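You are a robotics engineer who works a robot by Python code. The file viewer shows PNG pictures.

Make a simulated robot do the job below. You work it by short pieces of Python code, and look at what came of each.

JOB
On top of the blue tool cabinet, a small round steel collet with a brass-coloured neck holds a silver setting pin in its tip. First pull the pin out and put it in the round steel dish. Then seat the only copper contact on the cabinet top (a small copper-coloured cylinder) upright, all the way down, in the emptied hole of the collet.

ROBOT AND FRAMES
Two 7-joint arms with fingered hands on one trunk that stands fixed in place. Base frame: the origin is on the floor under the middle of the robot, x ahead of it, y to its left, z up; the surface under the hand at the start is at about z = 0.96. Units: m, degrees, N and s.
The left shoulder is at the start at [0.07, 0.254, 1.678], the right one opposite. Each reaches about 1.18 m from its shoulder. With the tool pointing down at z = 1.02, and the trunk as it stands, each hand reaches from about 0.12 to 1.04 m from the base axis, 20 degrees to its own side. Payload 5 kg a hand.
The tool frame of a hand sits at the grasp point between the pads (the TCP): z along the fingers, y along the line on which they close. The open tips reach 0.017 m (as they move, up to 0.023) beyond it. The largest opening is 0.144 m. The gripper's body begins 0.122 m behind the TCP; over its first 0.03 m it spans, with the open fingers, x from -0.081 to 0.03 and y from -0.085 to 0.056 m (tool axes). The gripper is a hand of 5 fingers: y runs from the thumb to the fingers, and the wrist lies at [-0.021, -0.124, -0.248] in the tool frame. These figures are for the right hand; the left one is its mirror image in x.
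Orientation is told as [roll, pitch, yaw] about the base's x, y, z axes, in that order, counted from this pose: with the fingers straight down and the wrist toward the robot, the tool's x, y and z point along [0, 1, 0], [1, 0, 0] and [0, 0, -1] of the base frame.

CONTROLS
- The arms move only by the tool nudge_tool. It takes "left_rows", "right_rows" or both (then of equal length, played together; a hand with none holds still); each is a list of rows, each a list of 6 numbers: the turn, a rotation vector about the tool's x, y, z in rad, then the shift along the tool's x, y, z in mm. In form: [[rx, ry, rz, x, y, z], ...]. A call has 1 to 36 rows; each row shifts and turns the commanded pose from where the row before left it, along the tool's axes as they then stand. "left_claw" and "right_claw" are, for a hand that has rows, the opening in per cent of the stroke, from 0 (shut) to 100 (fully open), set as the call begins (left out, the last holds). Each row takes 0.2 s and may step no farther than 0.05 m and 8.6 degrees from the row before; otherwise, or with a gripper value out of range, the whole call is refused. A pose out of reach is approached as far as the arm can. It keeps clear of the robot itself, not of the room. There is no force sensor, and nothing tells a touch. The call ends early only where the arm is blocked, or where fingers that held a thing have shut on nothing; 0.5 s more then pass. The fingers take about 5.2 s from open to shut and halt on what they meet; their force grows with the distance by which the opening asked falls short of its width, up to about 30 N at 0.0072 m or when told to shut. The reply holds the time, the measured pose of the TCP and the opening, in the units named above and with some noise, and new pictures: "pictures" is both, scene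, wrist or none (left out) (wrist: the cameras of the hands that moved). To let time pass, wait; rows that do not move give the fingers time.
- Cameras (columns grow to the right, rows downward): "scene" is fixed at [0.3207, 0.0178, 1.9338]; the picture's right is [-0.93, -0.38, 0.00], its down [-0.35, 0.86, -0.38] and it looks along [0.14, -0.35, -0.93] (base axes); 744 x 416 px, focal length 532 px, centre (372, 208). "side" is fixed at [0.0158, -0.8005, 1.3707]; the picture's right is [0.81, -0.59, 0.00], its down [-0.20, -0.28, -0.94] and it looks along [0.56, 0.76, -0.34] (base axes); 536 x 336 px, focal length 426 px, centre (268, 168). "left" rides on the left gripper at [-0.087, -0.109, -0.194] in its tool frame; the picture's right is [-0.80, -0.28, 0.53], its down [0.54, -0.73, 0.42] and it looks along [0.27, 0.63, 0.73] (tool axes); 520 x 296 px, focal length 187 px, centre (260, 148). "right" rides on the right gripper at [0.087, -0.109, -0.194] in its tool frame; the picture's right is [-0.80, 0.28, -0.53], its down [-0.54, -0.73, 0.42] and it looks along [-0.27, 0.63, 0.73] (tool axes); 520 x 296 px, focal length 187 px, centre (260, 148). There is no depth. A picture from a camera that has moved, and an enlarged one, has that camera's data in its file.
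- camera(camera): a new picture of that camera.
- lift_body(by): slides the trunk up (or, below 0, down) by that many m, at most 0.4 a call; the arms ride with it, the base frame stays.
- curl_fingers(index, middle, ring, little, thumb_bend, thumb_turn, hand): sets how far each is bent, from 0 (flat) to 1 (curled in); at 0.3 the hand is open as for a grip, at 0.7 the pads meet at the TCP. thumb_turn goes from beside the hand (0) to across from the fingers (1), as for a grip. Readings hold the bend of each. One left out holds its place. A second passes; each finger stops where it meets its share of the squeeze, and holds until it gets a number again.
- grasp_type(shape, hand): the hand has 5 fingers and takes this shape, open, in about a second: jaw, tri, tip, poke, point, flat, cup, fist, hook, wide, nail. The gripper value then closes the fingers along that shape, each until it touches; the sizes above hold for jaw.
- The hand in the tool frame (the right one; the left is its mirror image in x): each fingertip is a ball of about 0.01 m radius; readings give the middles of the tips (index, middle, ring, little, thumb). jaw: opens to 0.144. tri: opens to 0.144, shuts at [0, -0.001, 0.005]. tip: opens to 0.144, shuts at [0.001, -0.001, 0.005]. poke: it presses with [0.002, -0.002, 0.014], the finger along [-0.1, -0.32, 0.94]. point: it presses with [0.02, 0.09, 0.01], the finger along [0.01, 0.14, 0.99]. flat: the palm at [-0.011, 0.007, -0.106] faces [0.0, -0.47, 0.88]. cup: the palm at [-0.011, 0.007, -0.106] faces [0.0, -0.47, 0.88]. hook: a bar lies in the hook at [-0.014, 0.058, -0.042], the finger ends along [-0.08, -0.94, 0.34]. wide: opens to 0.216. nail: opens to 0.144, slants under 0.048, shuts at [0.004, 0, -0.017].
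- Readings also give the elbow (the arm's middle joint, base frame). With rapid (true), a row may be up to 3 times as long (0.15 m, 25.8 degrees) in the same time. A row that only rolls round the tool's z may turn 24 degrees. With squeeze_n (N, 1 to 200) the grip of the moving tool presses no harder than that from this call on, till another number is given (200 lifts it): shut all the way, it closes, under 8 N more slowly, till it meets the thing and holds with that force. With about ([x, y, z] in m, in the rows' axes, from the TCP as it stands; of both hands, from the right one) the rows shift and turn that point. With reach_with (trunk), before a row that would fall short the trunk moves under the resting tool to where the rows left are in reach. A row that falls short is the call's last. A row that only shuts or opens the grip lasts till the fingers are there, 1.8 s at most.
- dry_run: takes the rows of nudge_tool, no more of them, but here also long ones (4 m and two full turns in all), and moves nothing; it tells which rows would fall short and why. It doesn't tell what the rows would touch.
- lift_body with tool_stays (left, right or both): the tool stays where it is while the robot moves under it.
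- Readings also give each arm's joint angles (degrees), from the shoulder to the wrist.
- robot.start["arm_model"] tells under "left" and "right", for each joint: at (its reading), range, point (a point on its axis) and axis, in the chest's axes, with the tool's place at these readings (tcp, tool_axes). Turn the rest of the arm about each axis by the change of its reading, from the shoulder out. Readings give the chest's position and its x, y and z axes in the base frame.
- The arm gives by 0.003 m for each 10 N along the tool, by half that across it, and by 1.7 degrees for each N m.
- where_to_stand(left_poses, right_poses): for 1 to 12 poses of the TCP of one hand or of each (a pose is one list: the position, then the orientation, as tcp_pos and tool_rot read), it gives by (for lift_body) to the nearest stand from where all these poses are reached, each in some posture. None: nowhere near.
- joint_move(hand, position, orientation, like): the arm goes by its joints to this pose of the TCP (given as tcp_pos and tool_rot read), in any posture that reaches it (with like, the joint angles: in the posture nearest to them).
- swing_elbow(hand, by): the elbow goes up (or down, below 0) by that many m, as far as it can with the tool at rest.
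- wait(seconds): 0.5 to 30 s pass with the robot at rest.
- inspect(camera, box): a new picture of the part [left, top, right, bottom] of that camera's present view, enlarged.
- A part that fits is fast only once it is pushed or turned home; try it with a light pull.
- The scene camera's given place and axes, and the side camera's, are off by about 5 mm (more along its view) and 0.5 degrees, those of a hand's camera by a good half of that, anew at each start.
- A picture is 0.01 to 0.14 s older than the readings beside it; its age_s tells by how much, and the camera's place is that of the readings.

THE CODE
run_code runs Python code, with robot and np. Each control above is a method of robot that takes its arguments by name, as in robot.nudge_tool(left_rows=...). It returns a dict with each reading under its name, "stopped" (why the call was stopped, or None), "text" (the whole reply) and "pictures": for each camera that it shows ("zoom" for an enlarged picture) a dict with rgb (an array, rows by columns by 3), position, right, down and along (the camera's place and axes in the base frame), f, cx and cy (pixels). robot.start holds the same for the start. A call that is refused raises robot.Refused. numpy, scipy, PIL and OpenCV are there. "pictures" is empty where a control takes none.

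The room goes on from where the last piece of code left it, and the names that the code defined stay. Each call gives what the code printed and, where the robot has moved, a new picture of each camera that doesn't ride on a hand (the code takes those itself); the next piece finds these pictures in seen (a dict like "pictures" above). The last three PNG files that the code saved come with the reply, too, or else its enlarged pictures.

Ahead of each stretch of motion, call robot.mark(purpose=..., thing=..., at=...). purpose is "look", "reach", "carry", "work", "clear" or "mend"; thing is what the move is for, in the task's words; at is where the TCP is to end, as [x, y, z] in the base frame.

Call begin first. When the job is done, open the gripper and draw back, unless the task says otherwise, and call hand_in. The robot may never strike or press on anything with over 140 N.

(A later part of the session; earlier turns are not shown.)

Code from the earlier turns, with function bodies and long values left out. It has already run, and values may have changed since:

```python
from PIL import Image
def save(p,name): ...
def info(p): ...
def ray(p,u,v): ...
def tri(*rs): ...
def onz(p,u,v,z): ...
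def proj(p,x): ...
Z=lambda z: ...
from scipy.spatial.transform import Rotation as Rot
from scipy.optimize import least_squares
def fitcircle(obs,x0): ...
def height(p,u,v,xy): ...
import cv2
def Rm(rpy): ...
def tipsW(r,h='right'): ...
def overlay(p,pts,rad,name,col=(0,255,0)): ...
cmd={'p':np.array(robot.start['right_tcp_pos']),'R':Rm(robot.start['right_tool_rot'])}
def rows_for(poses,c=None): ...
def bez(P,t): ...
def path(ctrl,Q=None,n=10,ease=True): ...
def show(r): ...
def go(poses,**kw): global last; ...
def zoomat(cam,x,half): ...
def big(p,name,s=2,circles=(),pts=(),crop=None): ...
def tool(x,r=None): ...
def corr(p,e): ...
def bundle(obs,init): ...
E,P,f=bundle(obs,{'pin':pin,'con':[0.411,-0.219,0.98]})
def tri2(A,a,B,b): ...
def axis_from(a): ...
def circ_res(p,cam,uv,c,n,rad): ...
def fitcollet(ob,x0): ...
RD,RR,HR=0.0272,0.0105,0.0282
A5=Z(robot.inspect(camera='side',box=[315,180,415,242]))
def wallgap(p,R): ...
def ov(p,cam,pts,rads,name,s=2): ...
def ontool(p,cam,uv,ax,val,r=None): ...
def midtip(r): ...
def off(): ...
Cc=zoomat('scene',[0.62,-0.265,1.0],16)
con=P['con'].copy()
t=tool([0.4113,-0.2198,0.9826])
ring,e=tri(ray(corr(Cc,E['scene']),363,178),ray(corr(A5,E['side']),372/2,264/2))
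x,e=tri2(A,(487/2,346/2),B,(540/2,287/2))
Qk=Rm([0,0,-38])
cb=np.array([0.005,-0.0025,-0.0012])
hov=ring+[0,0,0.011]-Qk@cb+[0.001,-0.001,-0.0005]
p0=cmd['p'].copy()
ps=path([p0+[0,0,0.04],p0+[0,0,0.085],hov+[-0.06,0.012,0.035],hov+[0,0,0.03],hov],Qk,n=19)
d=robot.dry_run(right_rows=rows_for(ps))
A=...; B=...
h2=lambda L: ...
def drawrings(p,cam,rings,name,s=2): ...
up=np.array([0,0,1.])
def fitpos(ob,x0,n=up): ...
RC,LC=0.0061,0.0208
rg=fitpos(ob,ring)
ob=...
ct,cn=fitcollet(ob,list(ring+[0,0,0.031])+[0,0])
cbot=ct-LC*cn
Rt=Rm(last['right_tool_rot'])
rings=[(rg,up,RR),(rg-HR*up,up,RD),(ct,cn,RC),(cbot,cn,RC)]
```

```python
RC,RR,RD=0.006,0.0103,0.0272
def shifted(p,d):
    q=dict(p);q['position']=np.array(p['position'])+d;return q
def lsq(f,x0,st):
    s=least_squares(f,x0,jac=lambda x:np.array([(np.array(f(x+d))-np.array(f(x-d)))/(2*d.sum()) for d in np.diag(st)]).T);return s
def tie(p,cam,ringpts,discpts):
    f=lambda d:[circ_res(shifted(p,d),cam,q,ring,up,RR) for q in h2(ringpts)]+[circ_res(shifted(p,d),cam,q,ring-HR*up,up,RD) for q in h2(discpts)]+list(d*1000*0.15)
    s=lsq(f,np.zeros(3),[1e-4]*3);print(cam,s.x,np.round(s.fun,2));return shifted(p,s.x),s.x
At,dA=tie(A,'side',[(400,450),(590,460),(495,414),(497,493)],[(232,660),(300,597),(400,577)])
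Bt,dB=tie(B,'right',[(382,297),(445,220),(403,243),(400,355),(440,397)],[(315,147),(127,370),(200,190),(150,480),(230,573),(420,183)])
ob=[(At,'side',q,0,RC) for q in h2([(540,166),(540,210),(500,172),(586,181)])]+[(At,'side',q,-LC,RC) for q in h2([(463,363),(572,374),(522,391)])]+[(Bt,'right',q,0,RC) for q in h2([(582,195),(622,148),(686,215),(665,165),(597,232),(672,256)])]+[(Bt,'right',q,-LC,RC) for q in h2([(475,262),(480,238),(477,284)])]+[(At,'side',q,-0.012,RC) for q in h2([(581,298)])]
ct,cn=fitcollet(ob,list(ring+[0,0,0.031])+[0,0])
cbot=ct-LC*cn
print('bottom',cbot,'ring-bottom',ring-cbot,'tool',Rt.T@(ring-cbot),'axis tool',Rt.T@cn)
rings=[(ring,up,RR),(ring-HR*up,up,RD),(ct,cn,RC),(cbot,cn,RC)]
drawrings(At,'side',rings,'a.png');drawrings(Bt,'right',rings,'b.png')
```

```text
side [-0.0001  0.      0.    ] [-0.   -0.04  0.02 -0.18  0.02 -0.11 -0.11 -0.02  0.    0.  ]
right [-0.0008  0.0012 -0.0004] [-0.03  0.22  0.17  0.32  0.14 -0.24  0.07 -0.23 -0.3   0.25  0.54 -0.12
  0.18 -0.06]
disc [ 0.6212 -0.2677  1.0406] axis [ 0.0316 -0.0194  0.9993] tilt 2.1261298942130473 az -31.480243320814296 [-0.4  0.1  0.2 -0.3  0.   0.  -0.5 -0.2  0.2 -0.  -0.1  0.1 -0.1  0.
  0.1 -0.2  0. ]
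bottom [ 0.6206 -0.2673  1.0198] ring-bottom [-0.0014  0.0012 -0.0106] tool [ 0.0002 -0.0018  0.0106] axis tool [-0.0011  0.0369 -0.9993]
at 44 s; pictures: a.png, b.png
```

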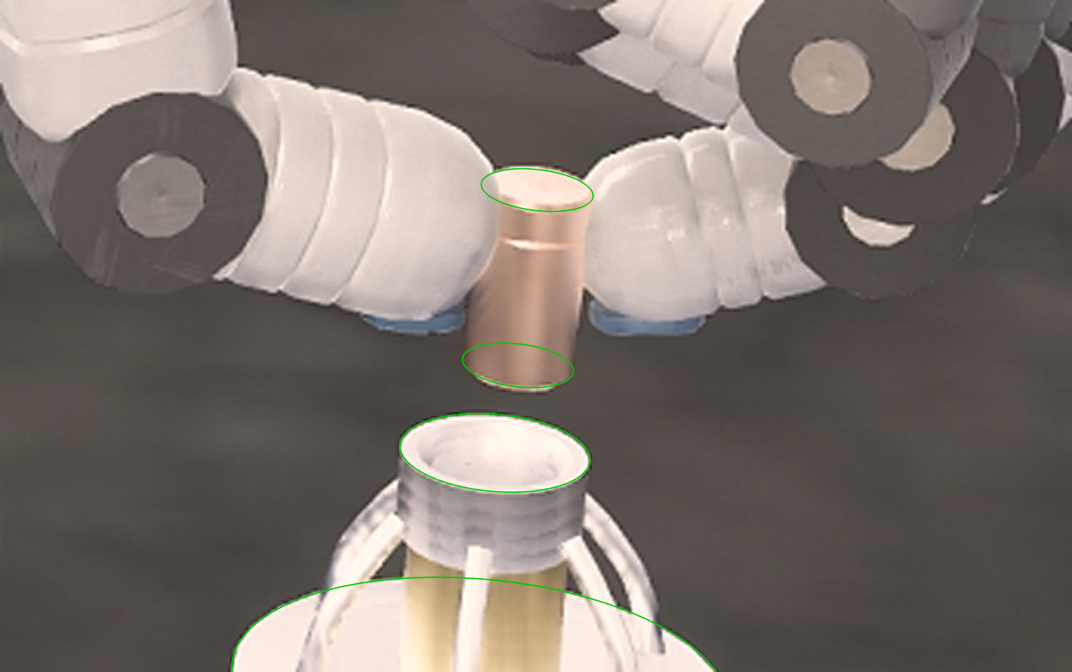

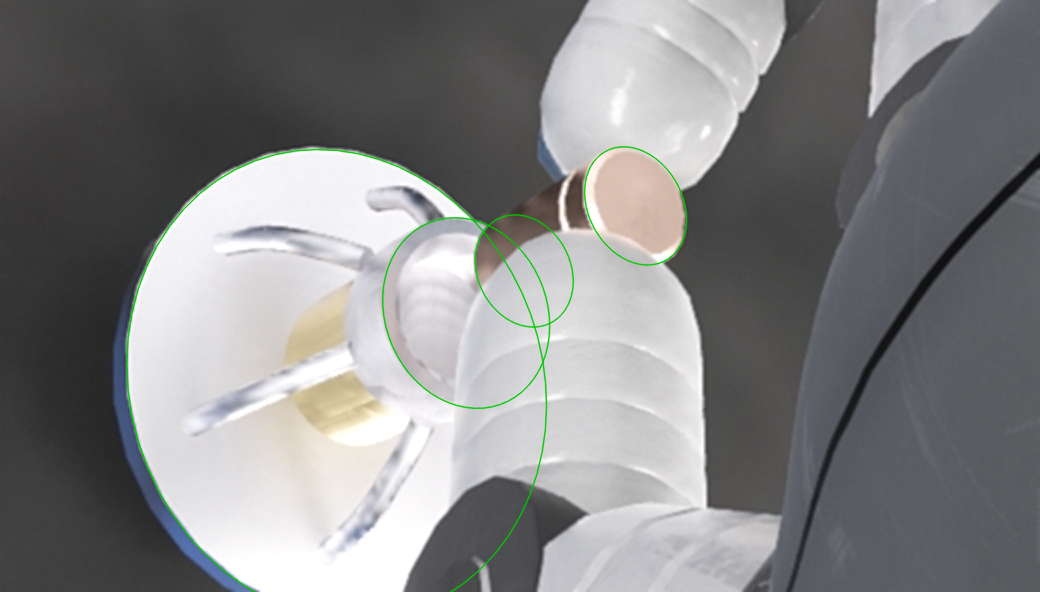

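```python
cb=np.array([0.0036,-0.0018,-0.0024])
Qn=cmd['R']@Rot.from_euler('x',-2.0,degrees=True).as_matrix()
tgt=cmd['p']+cmd['R']@cb+(ring-cbot)+[0,0,0.0015]-Qn@cb
r=go(path([tgt+[0,0,0.004],tgt],Qn,n=4))
A=zoomat('side',ring+[0,0,0.008],18);B=zoomat('right',ring+[0,0,0.0],25)
big(A,'a.png');big(B,'b.png')
```

```text
t 45.4 stopped None tcp [0.6173, -0.2701, 1.0115] [0.0, -1.8, -37.8] cmd [ 0.6178 -0.2714  1.0096] w 0.0062 idx [0.0051, 0.0118, -0.0147] th [0.0027, -0.0166, -0.0178] q [-2.1, 12.9, -17.4, 105.9, -21.2, -78.6, 58.7]
at 45 s; pictures: scene, side, a.png, b.png
```

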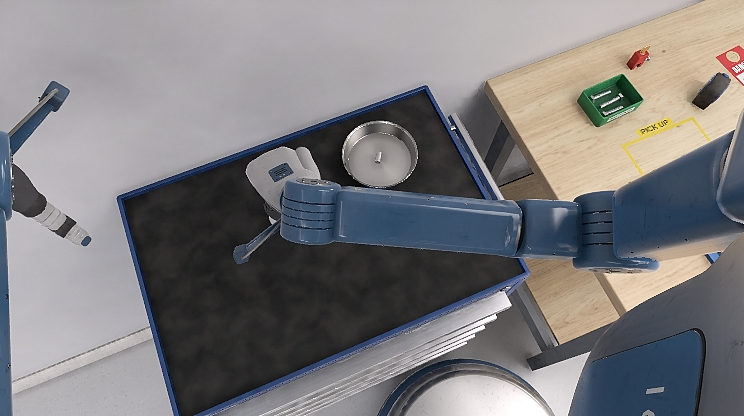

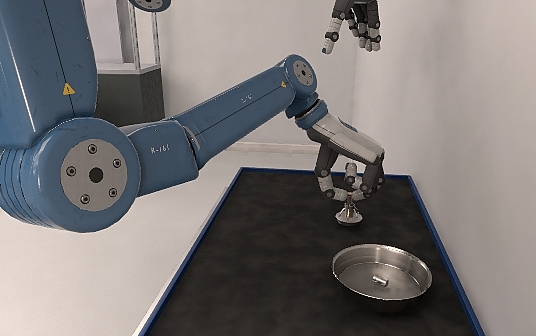

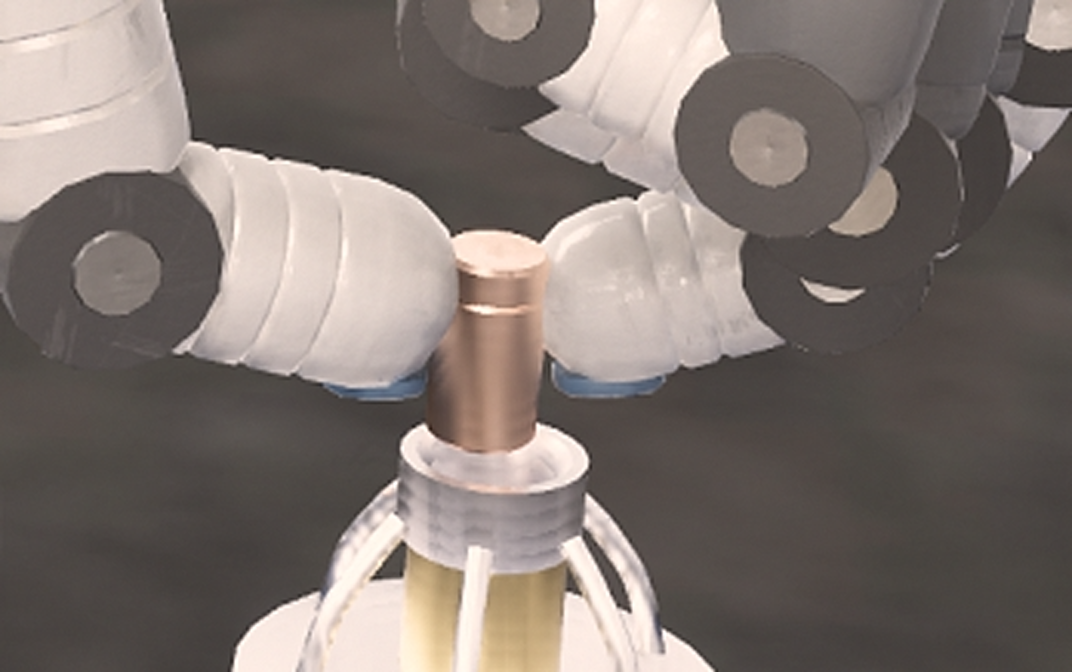

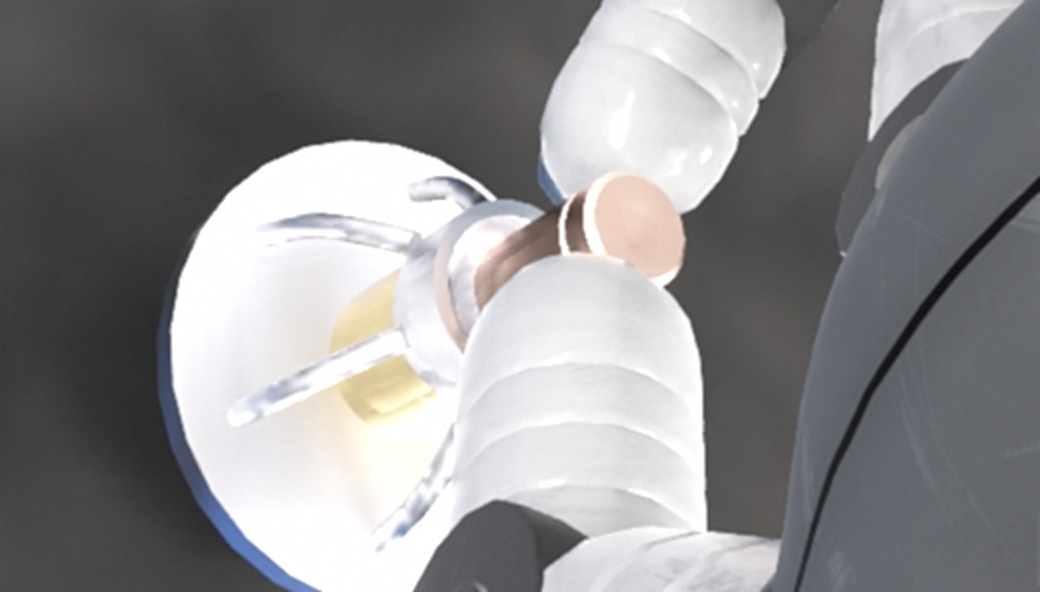

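```python
At=shifted(A,dA)
Bt,dB=tie(B,'right',[(434,277),(503,199),(456,222),(452,337),(535,205)],[(355,139),(171,345),(240,184),(196,465),(290,570),(460,172)])
ob=[(At,'side',q,0,RC) for q in h2([(497,230),(497,274),(457,237),(543,245)])]+[(At,'side',q,-LC,RC) for q in h2([(427,425),(536,435),(486,452)])]+[(Bt,'right',q,0,RC) for q in h2([(582,218),(622,171),(686,238),(665,188),(597,255),(672,279)])]+[(Bt,'right',q,-LC,RC) for q in h2([(474,285),(480,261),(477,307)])]+[(At,'side',q,-0.012,RC) for q in h2([(542,362)])]
ct,cn=fitcollet(ob,list(ring+[0,0,0.024])+[0,0]);Rt=Rm([0,0,-38])
cbot=ct-LC*cn
print('bottom',cbot,'ring-bottom',ring-cbot,'tool',Rt.T@(ring-cbot),'axis tool',Rt.T@cn)
rings=[(ring,up,RR),(ring-HR*up,up,RD),(ct,cn,RC),(cbot,cn,RC)]
drawrings(At,'side',rings,'a.png');drawrings(Bt,'right',rings,'b.png')
A8=zoomat('side',ring+[0,0,0.008],18);drawrings(shifted(A8,dA),'side',rings,'c.png')
```

```text
right [-0.0002  0.0008  0.0003] [-0.09  0.1   0.28 -0.03 -0.   -0.21 -0.04  0.03 -0.23  0.36  0.11 -0.03
  0.13  0.05]
disc [ 0.6185 -0.2648  1.0328] axis [ 0.0048 -0.0033  1.    ] tilt 0.33446222228238864 az -34.19248434164788 [-0.3  0.1  0.2 -0.1  0.1  0.  -0.2 -0.2  0.2 -0.  -0.2  0.1 -0.1 -0.1
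  0.1 -0.2 -0. ]
bottom [ 0.6184 -0.2647  1.012 ] ring-bottom [ 0.0008 -0.0014 -0.0027] tool [-0.0006  0.0015  0.0027] axis tool [ 0.0004  0.0058 -1.    ]
at 45 s; pictures: a.png, b.png, c.png
```

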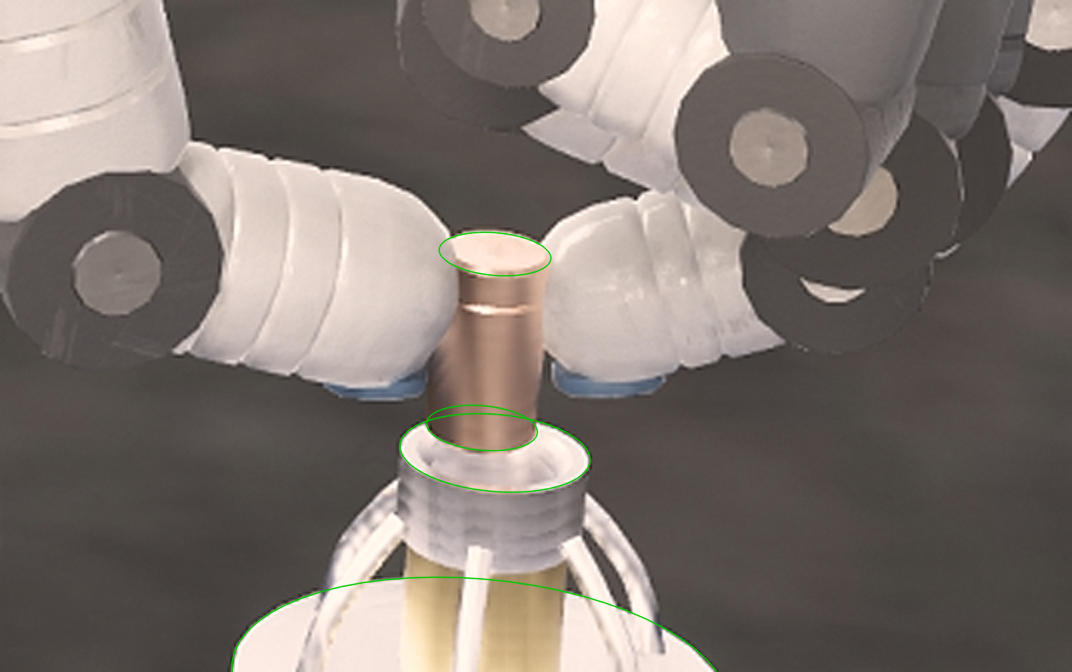

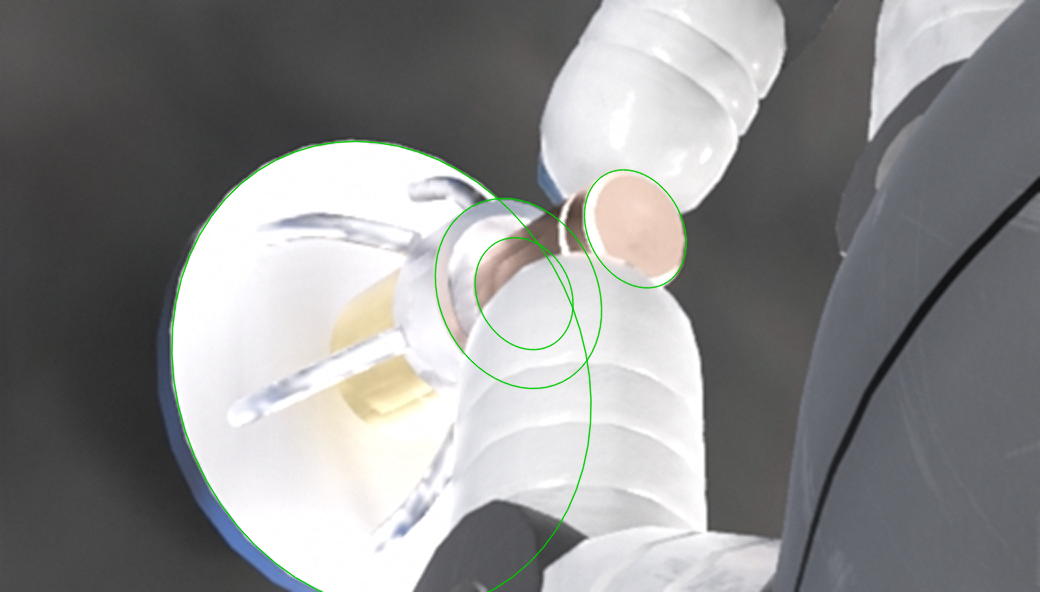

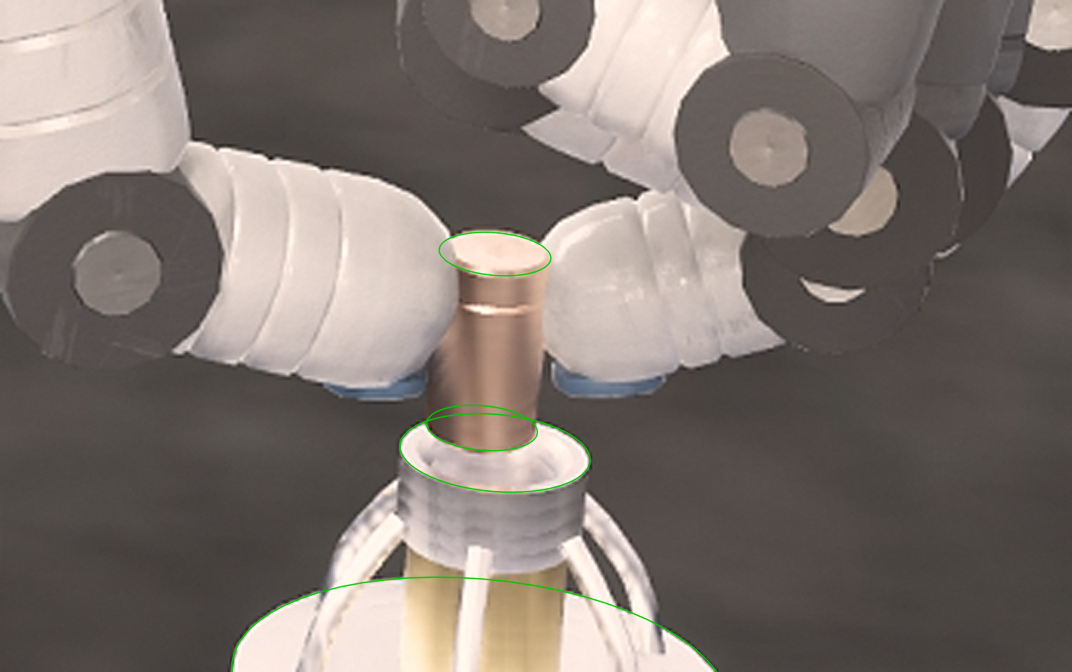

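```python
dl=(ring-cbot)*[0.95,0.95,0]
p0=cmd['p'].copy()
r=go([(p0+dl*0.8+[0,0,-0.001],cmd['R']),(p0+dl+[0,0,-0.0032],cmd['R'])])
A=zoomat('side',ring+[0,0,0.008],18);B=zoomat('right',ring+[0,0,0.0],25)
big(A,'a.png');big(B,'b.png')
```

```text
t 46.1 stopped None tcp [0.6172, -0.2738, 1.0074] [0.1, -1.7, -38.0] cmd [ 0.6185 -0.2727  1.0064] w 0.0062 idx [0.0051, 0.0118, -0.0147] th [0.0027, -0.0166, -0.0178] q [-2.1, 13.0, -17.3, 105.4, -21.1, -78.1, 58.8]
at 46 s; pictures: scene, side, a.png, b.png
```

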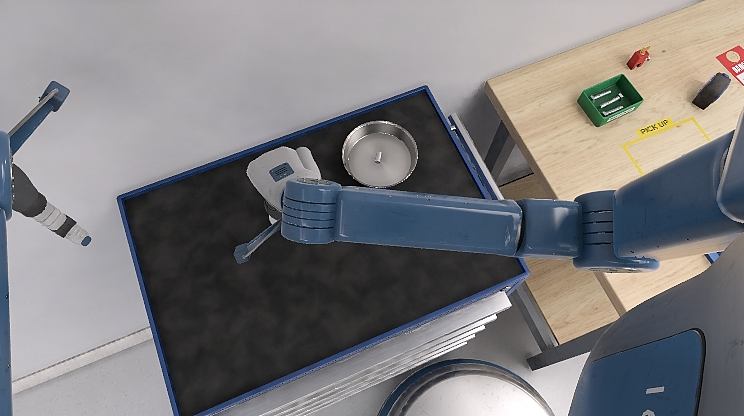

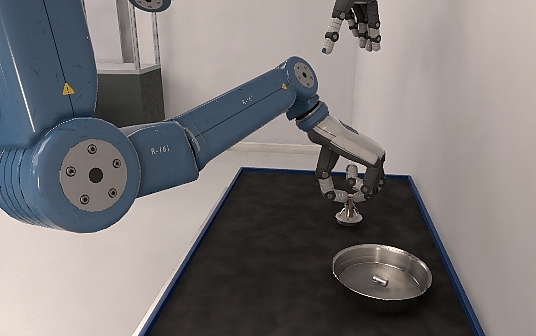

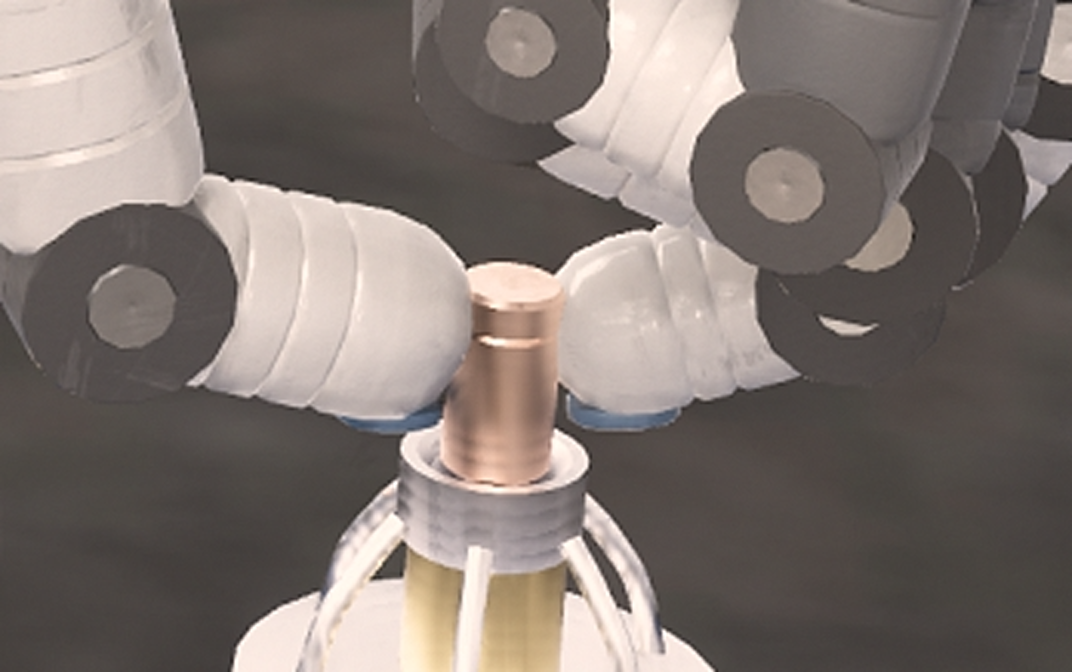

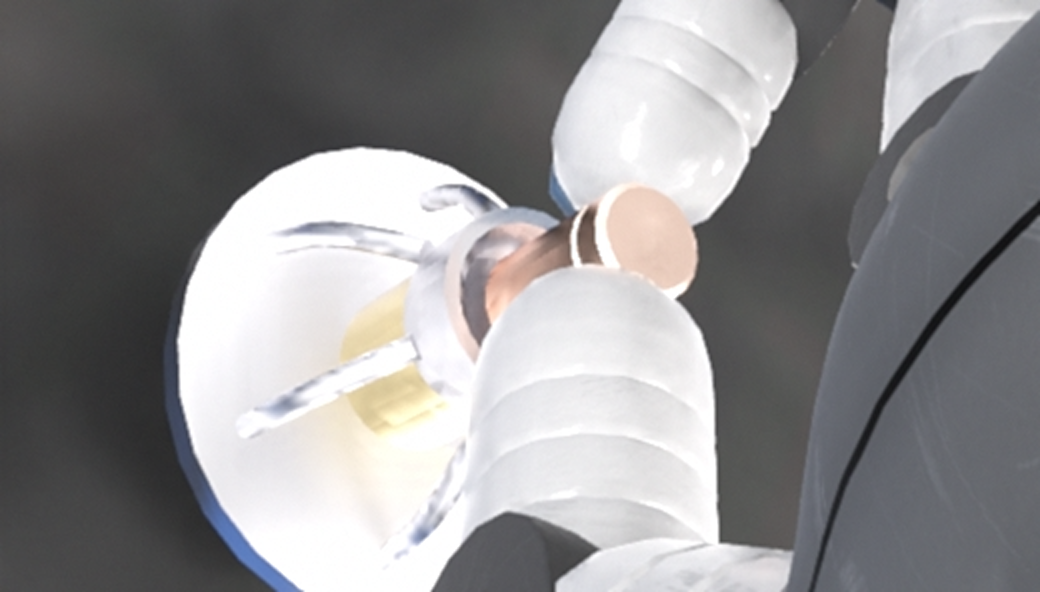

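```python
At=shifted(A,dA)
Bt,dB=tie(B,'right',[(445,287),(514,207),(467,231),(463,346),(546,213)],[(365,147),(178,357),(248,193),(204,478),(298,581),(470,179)])
sA=np.array([15,32]);sB=np.array([12,13])
ob=[(At,'side',q+sA/2,0,RC) for q in h2([(497,230),(497,274),(457,237),(543,245)])]+[(At,'side',q,-LC,RC) for q in h2([(441,458),(551,468),(500,485)])]+[(Bt,'right',q+sB/2,0,RC) for q in h2([(582,218),(622,171),(686,238),(665,188),(597,255),(672,279)])]+[(Bt,'right',q+sB/2,-LC,RC) for q in h2([(474,285),(480,261),(477,307)])]
ct,cn=fitcollet(ob,list(ring+[0,0,0.02])+[0,0])
cbot=ct-LC*cn
print('bottom',cbot,'ring-bottom',ring-cbot,'tool',Rt.T@(ring-cbot),'axis tool',Rt.T@cn)
rings=[(ring,up,RR),(ring-HR*up,up,RD),(ct,cn,RC),(cbot,cn,RC)]
drawrings(At,'side',rings,'a.png');drawrings(Bt,'right',rings,'b.png')
```

```text
right [0.001  0.002  0.0005] [-0.1   0.09  0.3  -0.01  0.03 -0.15 -0.09  0.09 -0.28  0.46  0.08  0.15
  0.31  0.07]
disc [ 0.6188 -0.2669  1.0296] axis [ 0.0071 -0.0033  1.    ] tilt 0.4462425258244969 az -25.084185803373295 [-0.3  0.2  0.2 -0.2  0.  -0.1 -0.3 -0.2  0.1 -0.1 -0.2  0.1 -0.1 -0.1
  0.1 -0.2]
bottom [ 0.6187 -0.2668  1.0088] ring-bottom [0.0005 0.0007 0.0005] tool [ 0.0009 -0.0001 -0.0005] axis tool [ 0.0017  0.0076 -1.    ]
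at 46 s; pictures: a.png, b.png
```

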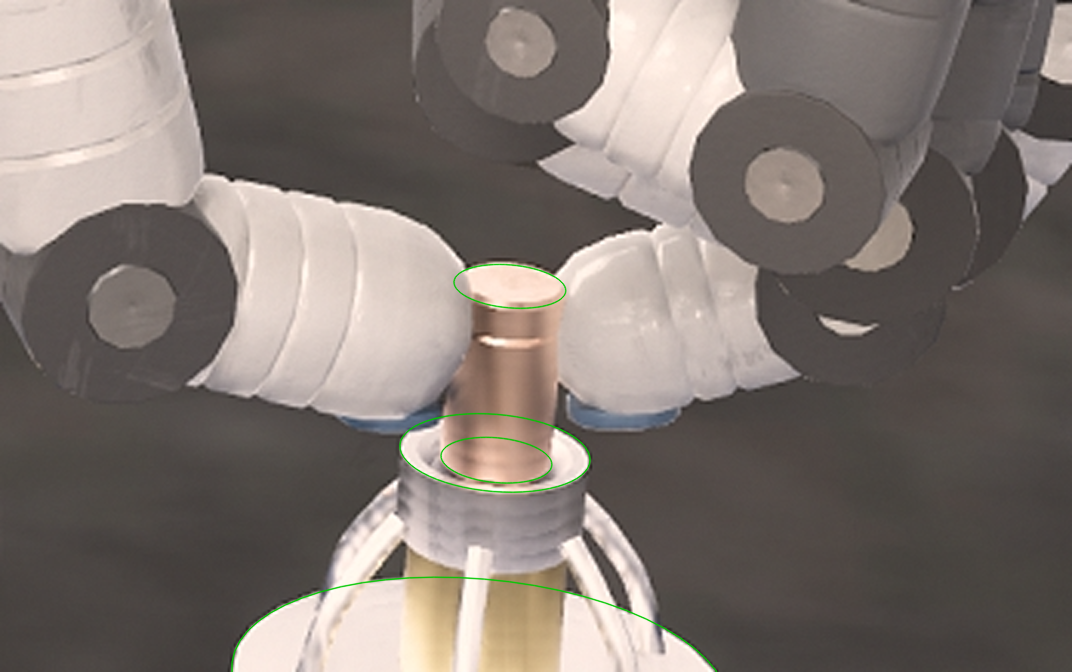

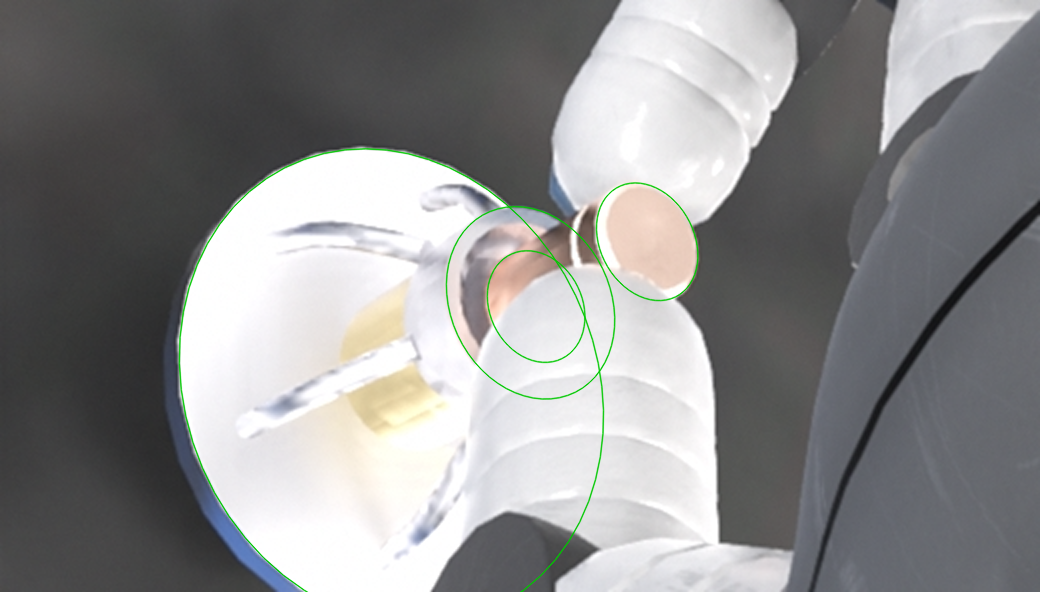

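```python
p0=cmd['p'].copy();dl=Rt@np.array([0.0005,-0.0001,0])
robot.mark(purpose='work',thing='copper contact',at=[float(a) for a in p0+dl+[0,0,-0.0055]])
r=go([(p0+dl+[0,0,-h],cmd['R']) for h in (0.001,0.0024,0.0038)])
A=zoomat('side',ring+[0,0,0.008],18);B=zoomat('right',ring+[0,0,0.0],25)
ref=[(ring,up,RR),(ring-HR*up,up,RD),(ring+0.0148*up,up,RC)]
drawrings(shifted(A,dA),'side',ref,'a.png');big(B,'b.png')
```

```text
t 47.2 stopped None tcp [0.6188, -0.2731, 1.0039] [0.1, -1.7, -38.0] cmd [ 0.6187 -0.2723  1.0026] w 0.0062 idx [0.0051, 0.0118, -0.0147] th [0.0027, -0.0166, -0.0178] q [-2.0, 12.9, -17.3, 105.0, -21.1, -77.8, 58.9]
at 47 s; pictures: scene, side, a.png, b.png
```

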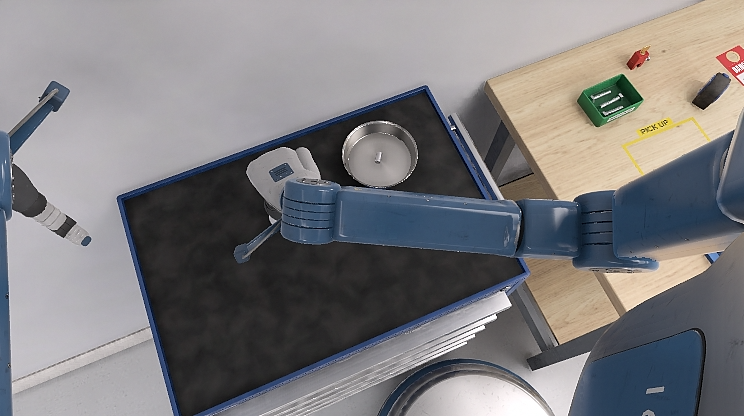

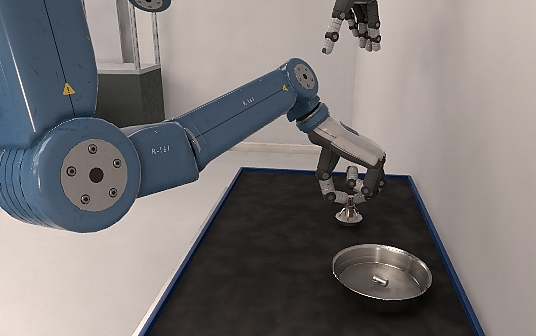

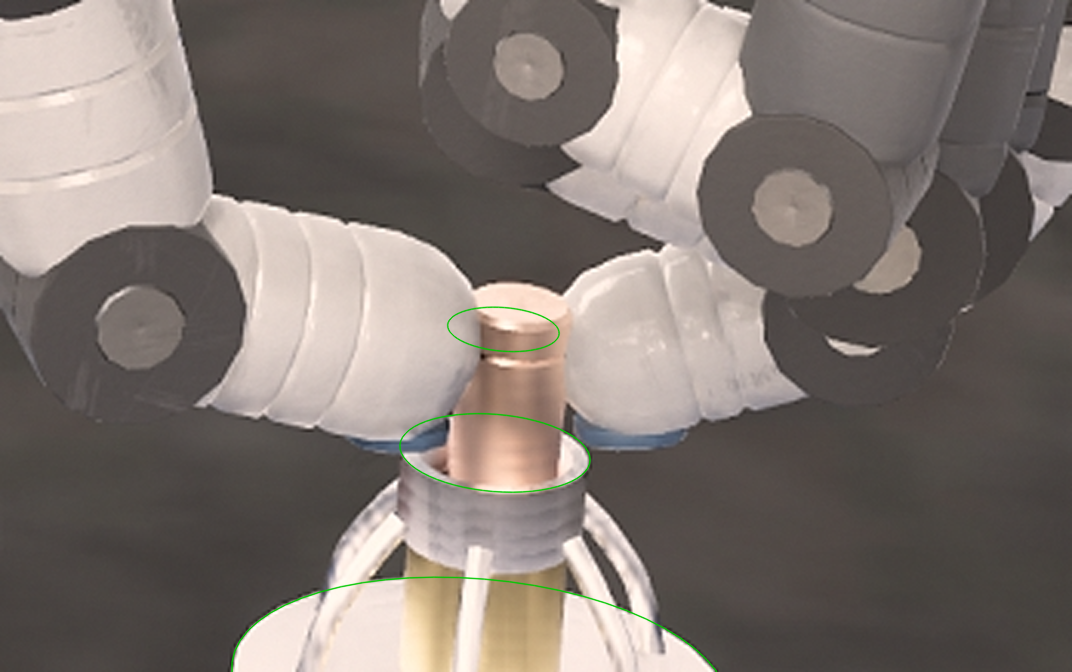

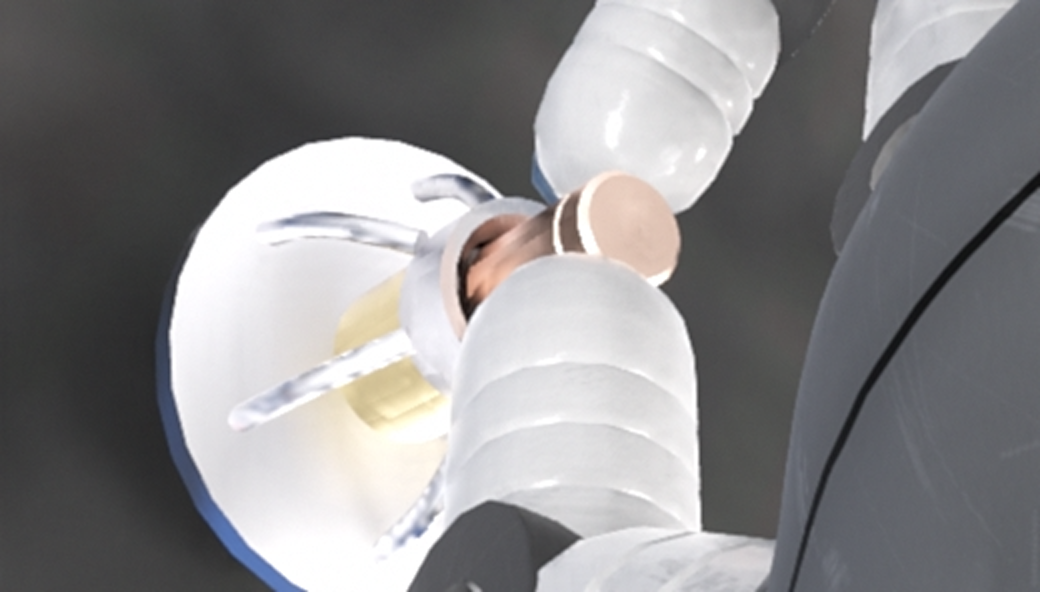

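```python
At=shifted(A,dA)
Bt,dB=tie(B,'right',[(440,278),(510,197),(462,221),(458,337),(542,203)],[(358,136),(169,347),(240,182),(195,469),(291,574),(464,168)])
sA=np.array([24,53]);sB=np.array([-5,0])
ob=[(At,'side',q+sA/2,0,RC) for q in h2([(497,230),(497,274),(457,237),(543,245)])]+[(At,'side',q,-0.017,RC) for q in h2([(450,445),(561,455)])]+[(Bt,'right',q+sB/2,0,RC) for q in h2([(582,218),(622,171),(686,238),(665,188),(597,255),(672,279)])]
ct=fitpos(ob,ring+[0,0,0.018],cn)
cbot=ct-LC*cn
print('top above ring',ct[2]-ring[2],'ring-bottom',ring-cbot,'tool',Rt.T@(ring-cbot))
rings=[(ring,up,RR),(ring-HR*up,up,RD),(ct,cn,RC),(cbot,cn,RC)]
drawrings(At,'side',rings,'a.png');drawrings(Bt,'right',rings,'b.png')
Cb=dict(Cc);g=np.asarray(Cc['rgb']).astype(float);Cb['rgb']=np.clip((g-130)*2.3,0,255)
drawrings(Cb,'scene',[(ring,up,RR),(ring-0.006*up,up,0.007)],'c.png')
```

```text
right [0.0005 0.0019 0.0013] [-0.11  0.13  0.28 -0.03  0.05 -0.1  -0.14  0.1  -0.28  0.56  0.05  0.07
  0.28  0.19]
[ 0.6199 -0.2673  1.027 ] [-0.17  0.07  0.35 -0.14 -0.12  0.04 -0.24  0.12 -0.02 -0.16  0.06 -0.06]
top above ring 0.0177637712579497 ring-bottom [-0.0006  0.0011  0.003 ] tool [ 0.0005 -0.0012 -0.003 ]
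at 47 s; pictures: a.png, b.png, c.png
```

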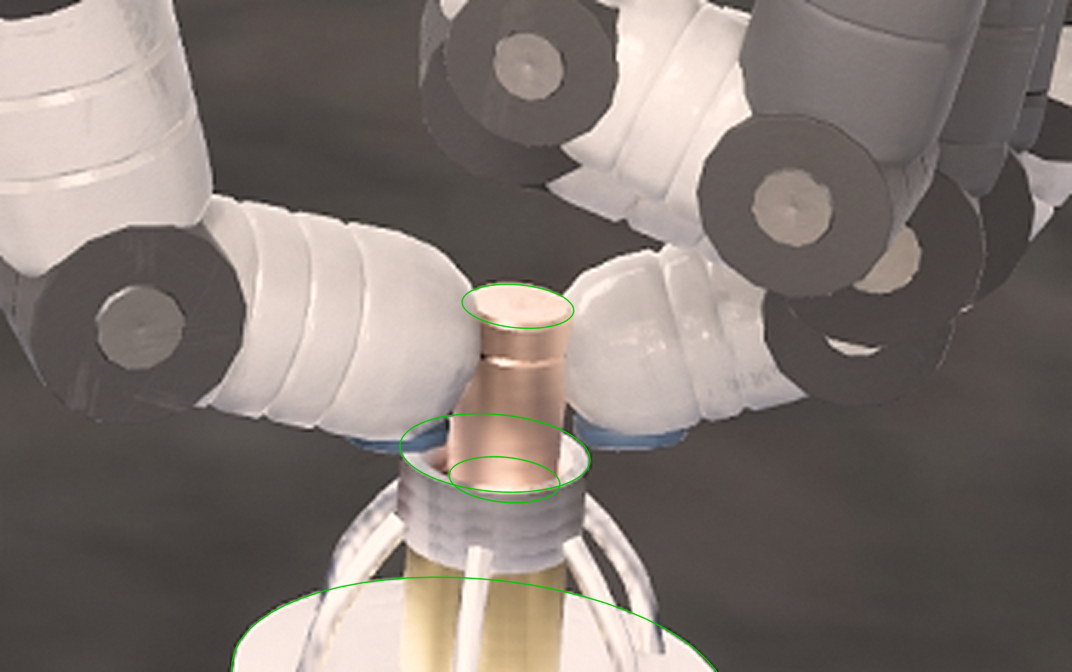

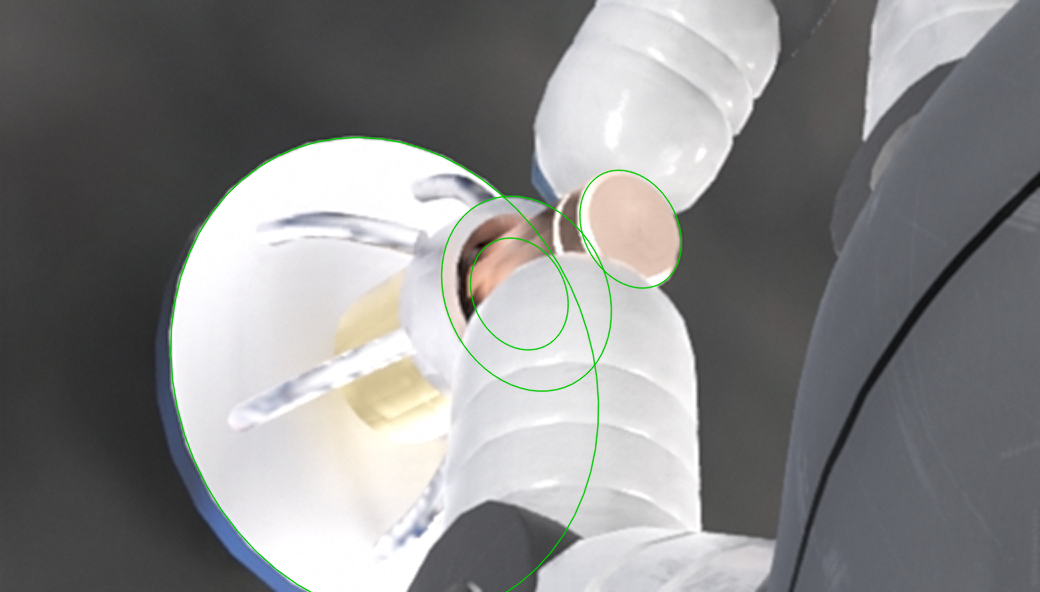

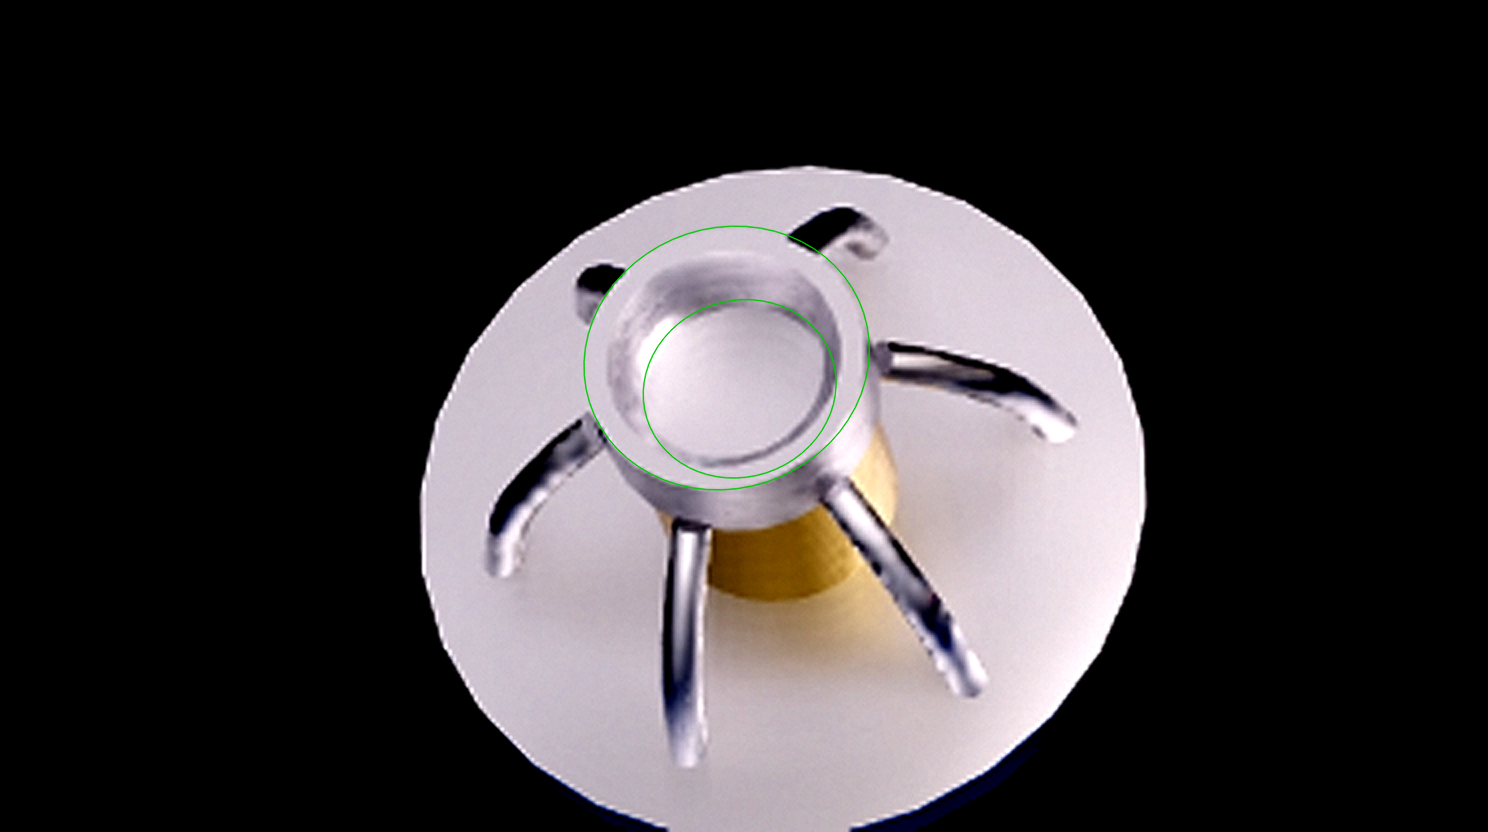

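```python
p0=cmd['p'].copy();dl=Rt@np.array([0.0002,-0.0009,0])
r=go([(p0+dl+[0,0,-h],cmd['R']) for h in (0.001,0.0021)])
A=zoomat('side',ring+[0,0,0.008],18);B=zoomat('right',ring+[0,0,0.0],25)
drawrings(shifted(A,dA),'side',ref,'a.png');big(B,'b.png')
```

```text
t 47.8 stopped None tcp [0.619, -0.2715, 1.0028] [0.0, -1.8, -37.9] cmd [ 0.6181 -0.2716  1.0005] w 0.0062 idx [0.0048, 0.012, -0.0169] th [0.0027, -0.0166, -0.0178] q [-2.2, 12.8, -17.3, 104.8, -21.4, -77.4, 59.1]
at 48 s; pictures: scene, side, a.png, b.png
```

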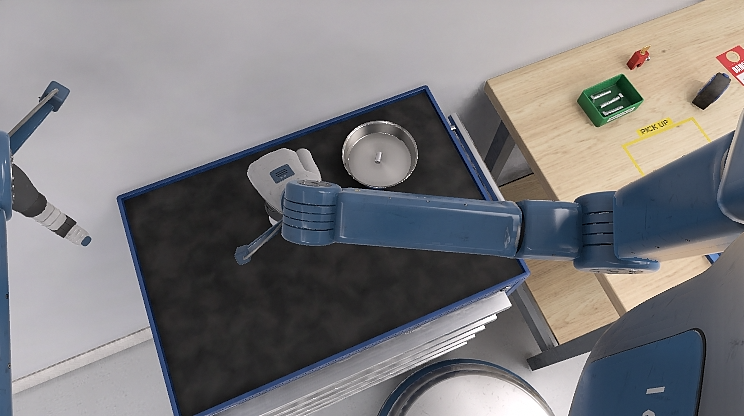

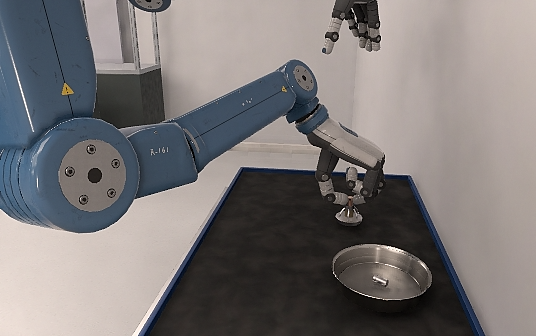

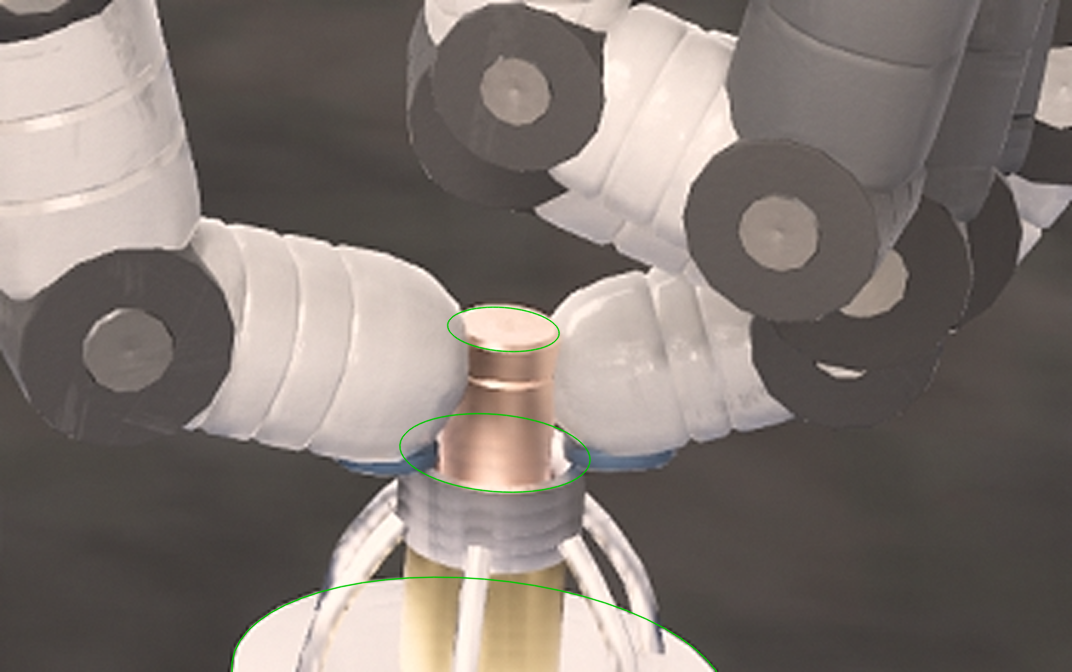

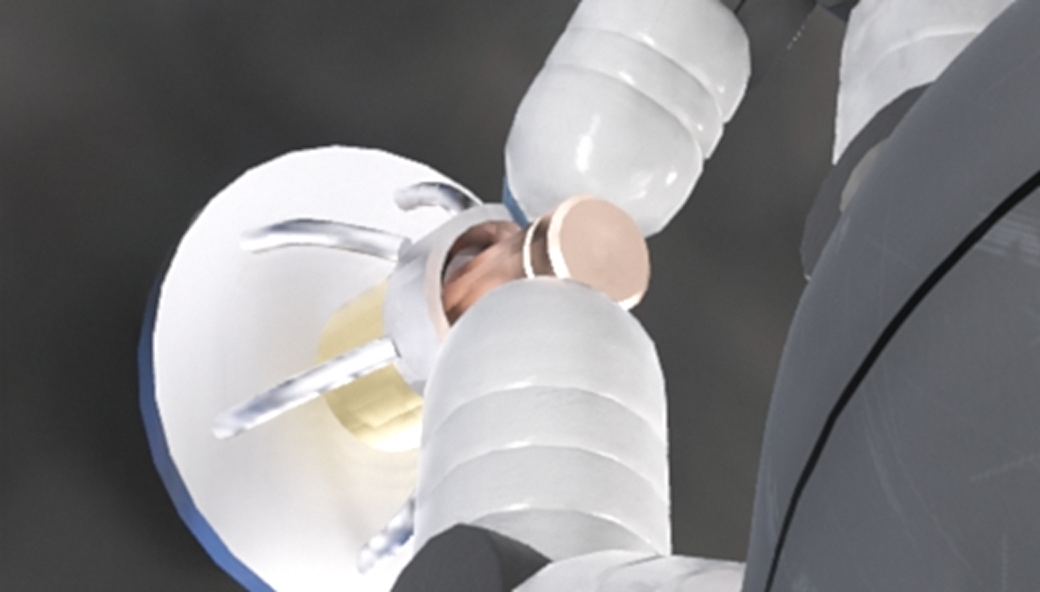

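```python
p0=cmd['p'].copy()
robot.mark(purpose='clear',thing='copper contact',at=[0.52,-0.33,1.16])
r=go([(p0+[0,0,0.0012],cmd['R'])]*4,right_claw=19)
A=zoomat('side',ring+[0,0,0.008],18);B=zoomat('right',ring+[0,0,0.0],25)
drawrings(shifted(A,dA),'side',ref,'a.png');big(B,'b.png')
```

```text
t 49.1 stopped None tcp [0.6165, -0.272, 1.0046] [0.0, -1.8, -37.9] cmd [ 0.6181 -0.2716  1.0017] w 0.0239 idx [0.0022, 0.0239, -0.0147] th [0.003, -0.0256, -0.018] q [-2.3, 12.8, -17.3, 104.9, -21.4, -77.5, 59.0]
at 49 s; pictures: scene, side, a.png, b.png
```

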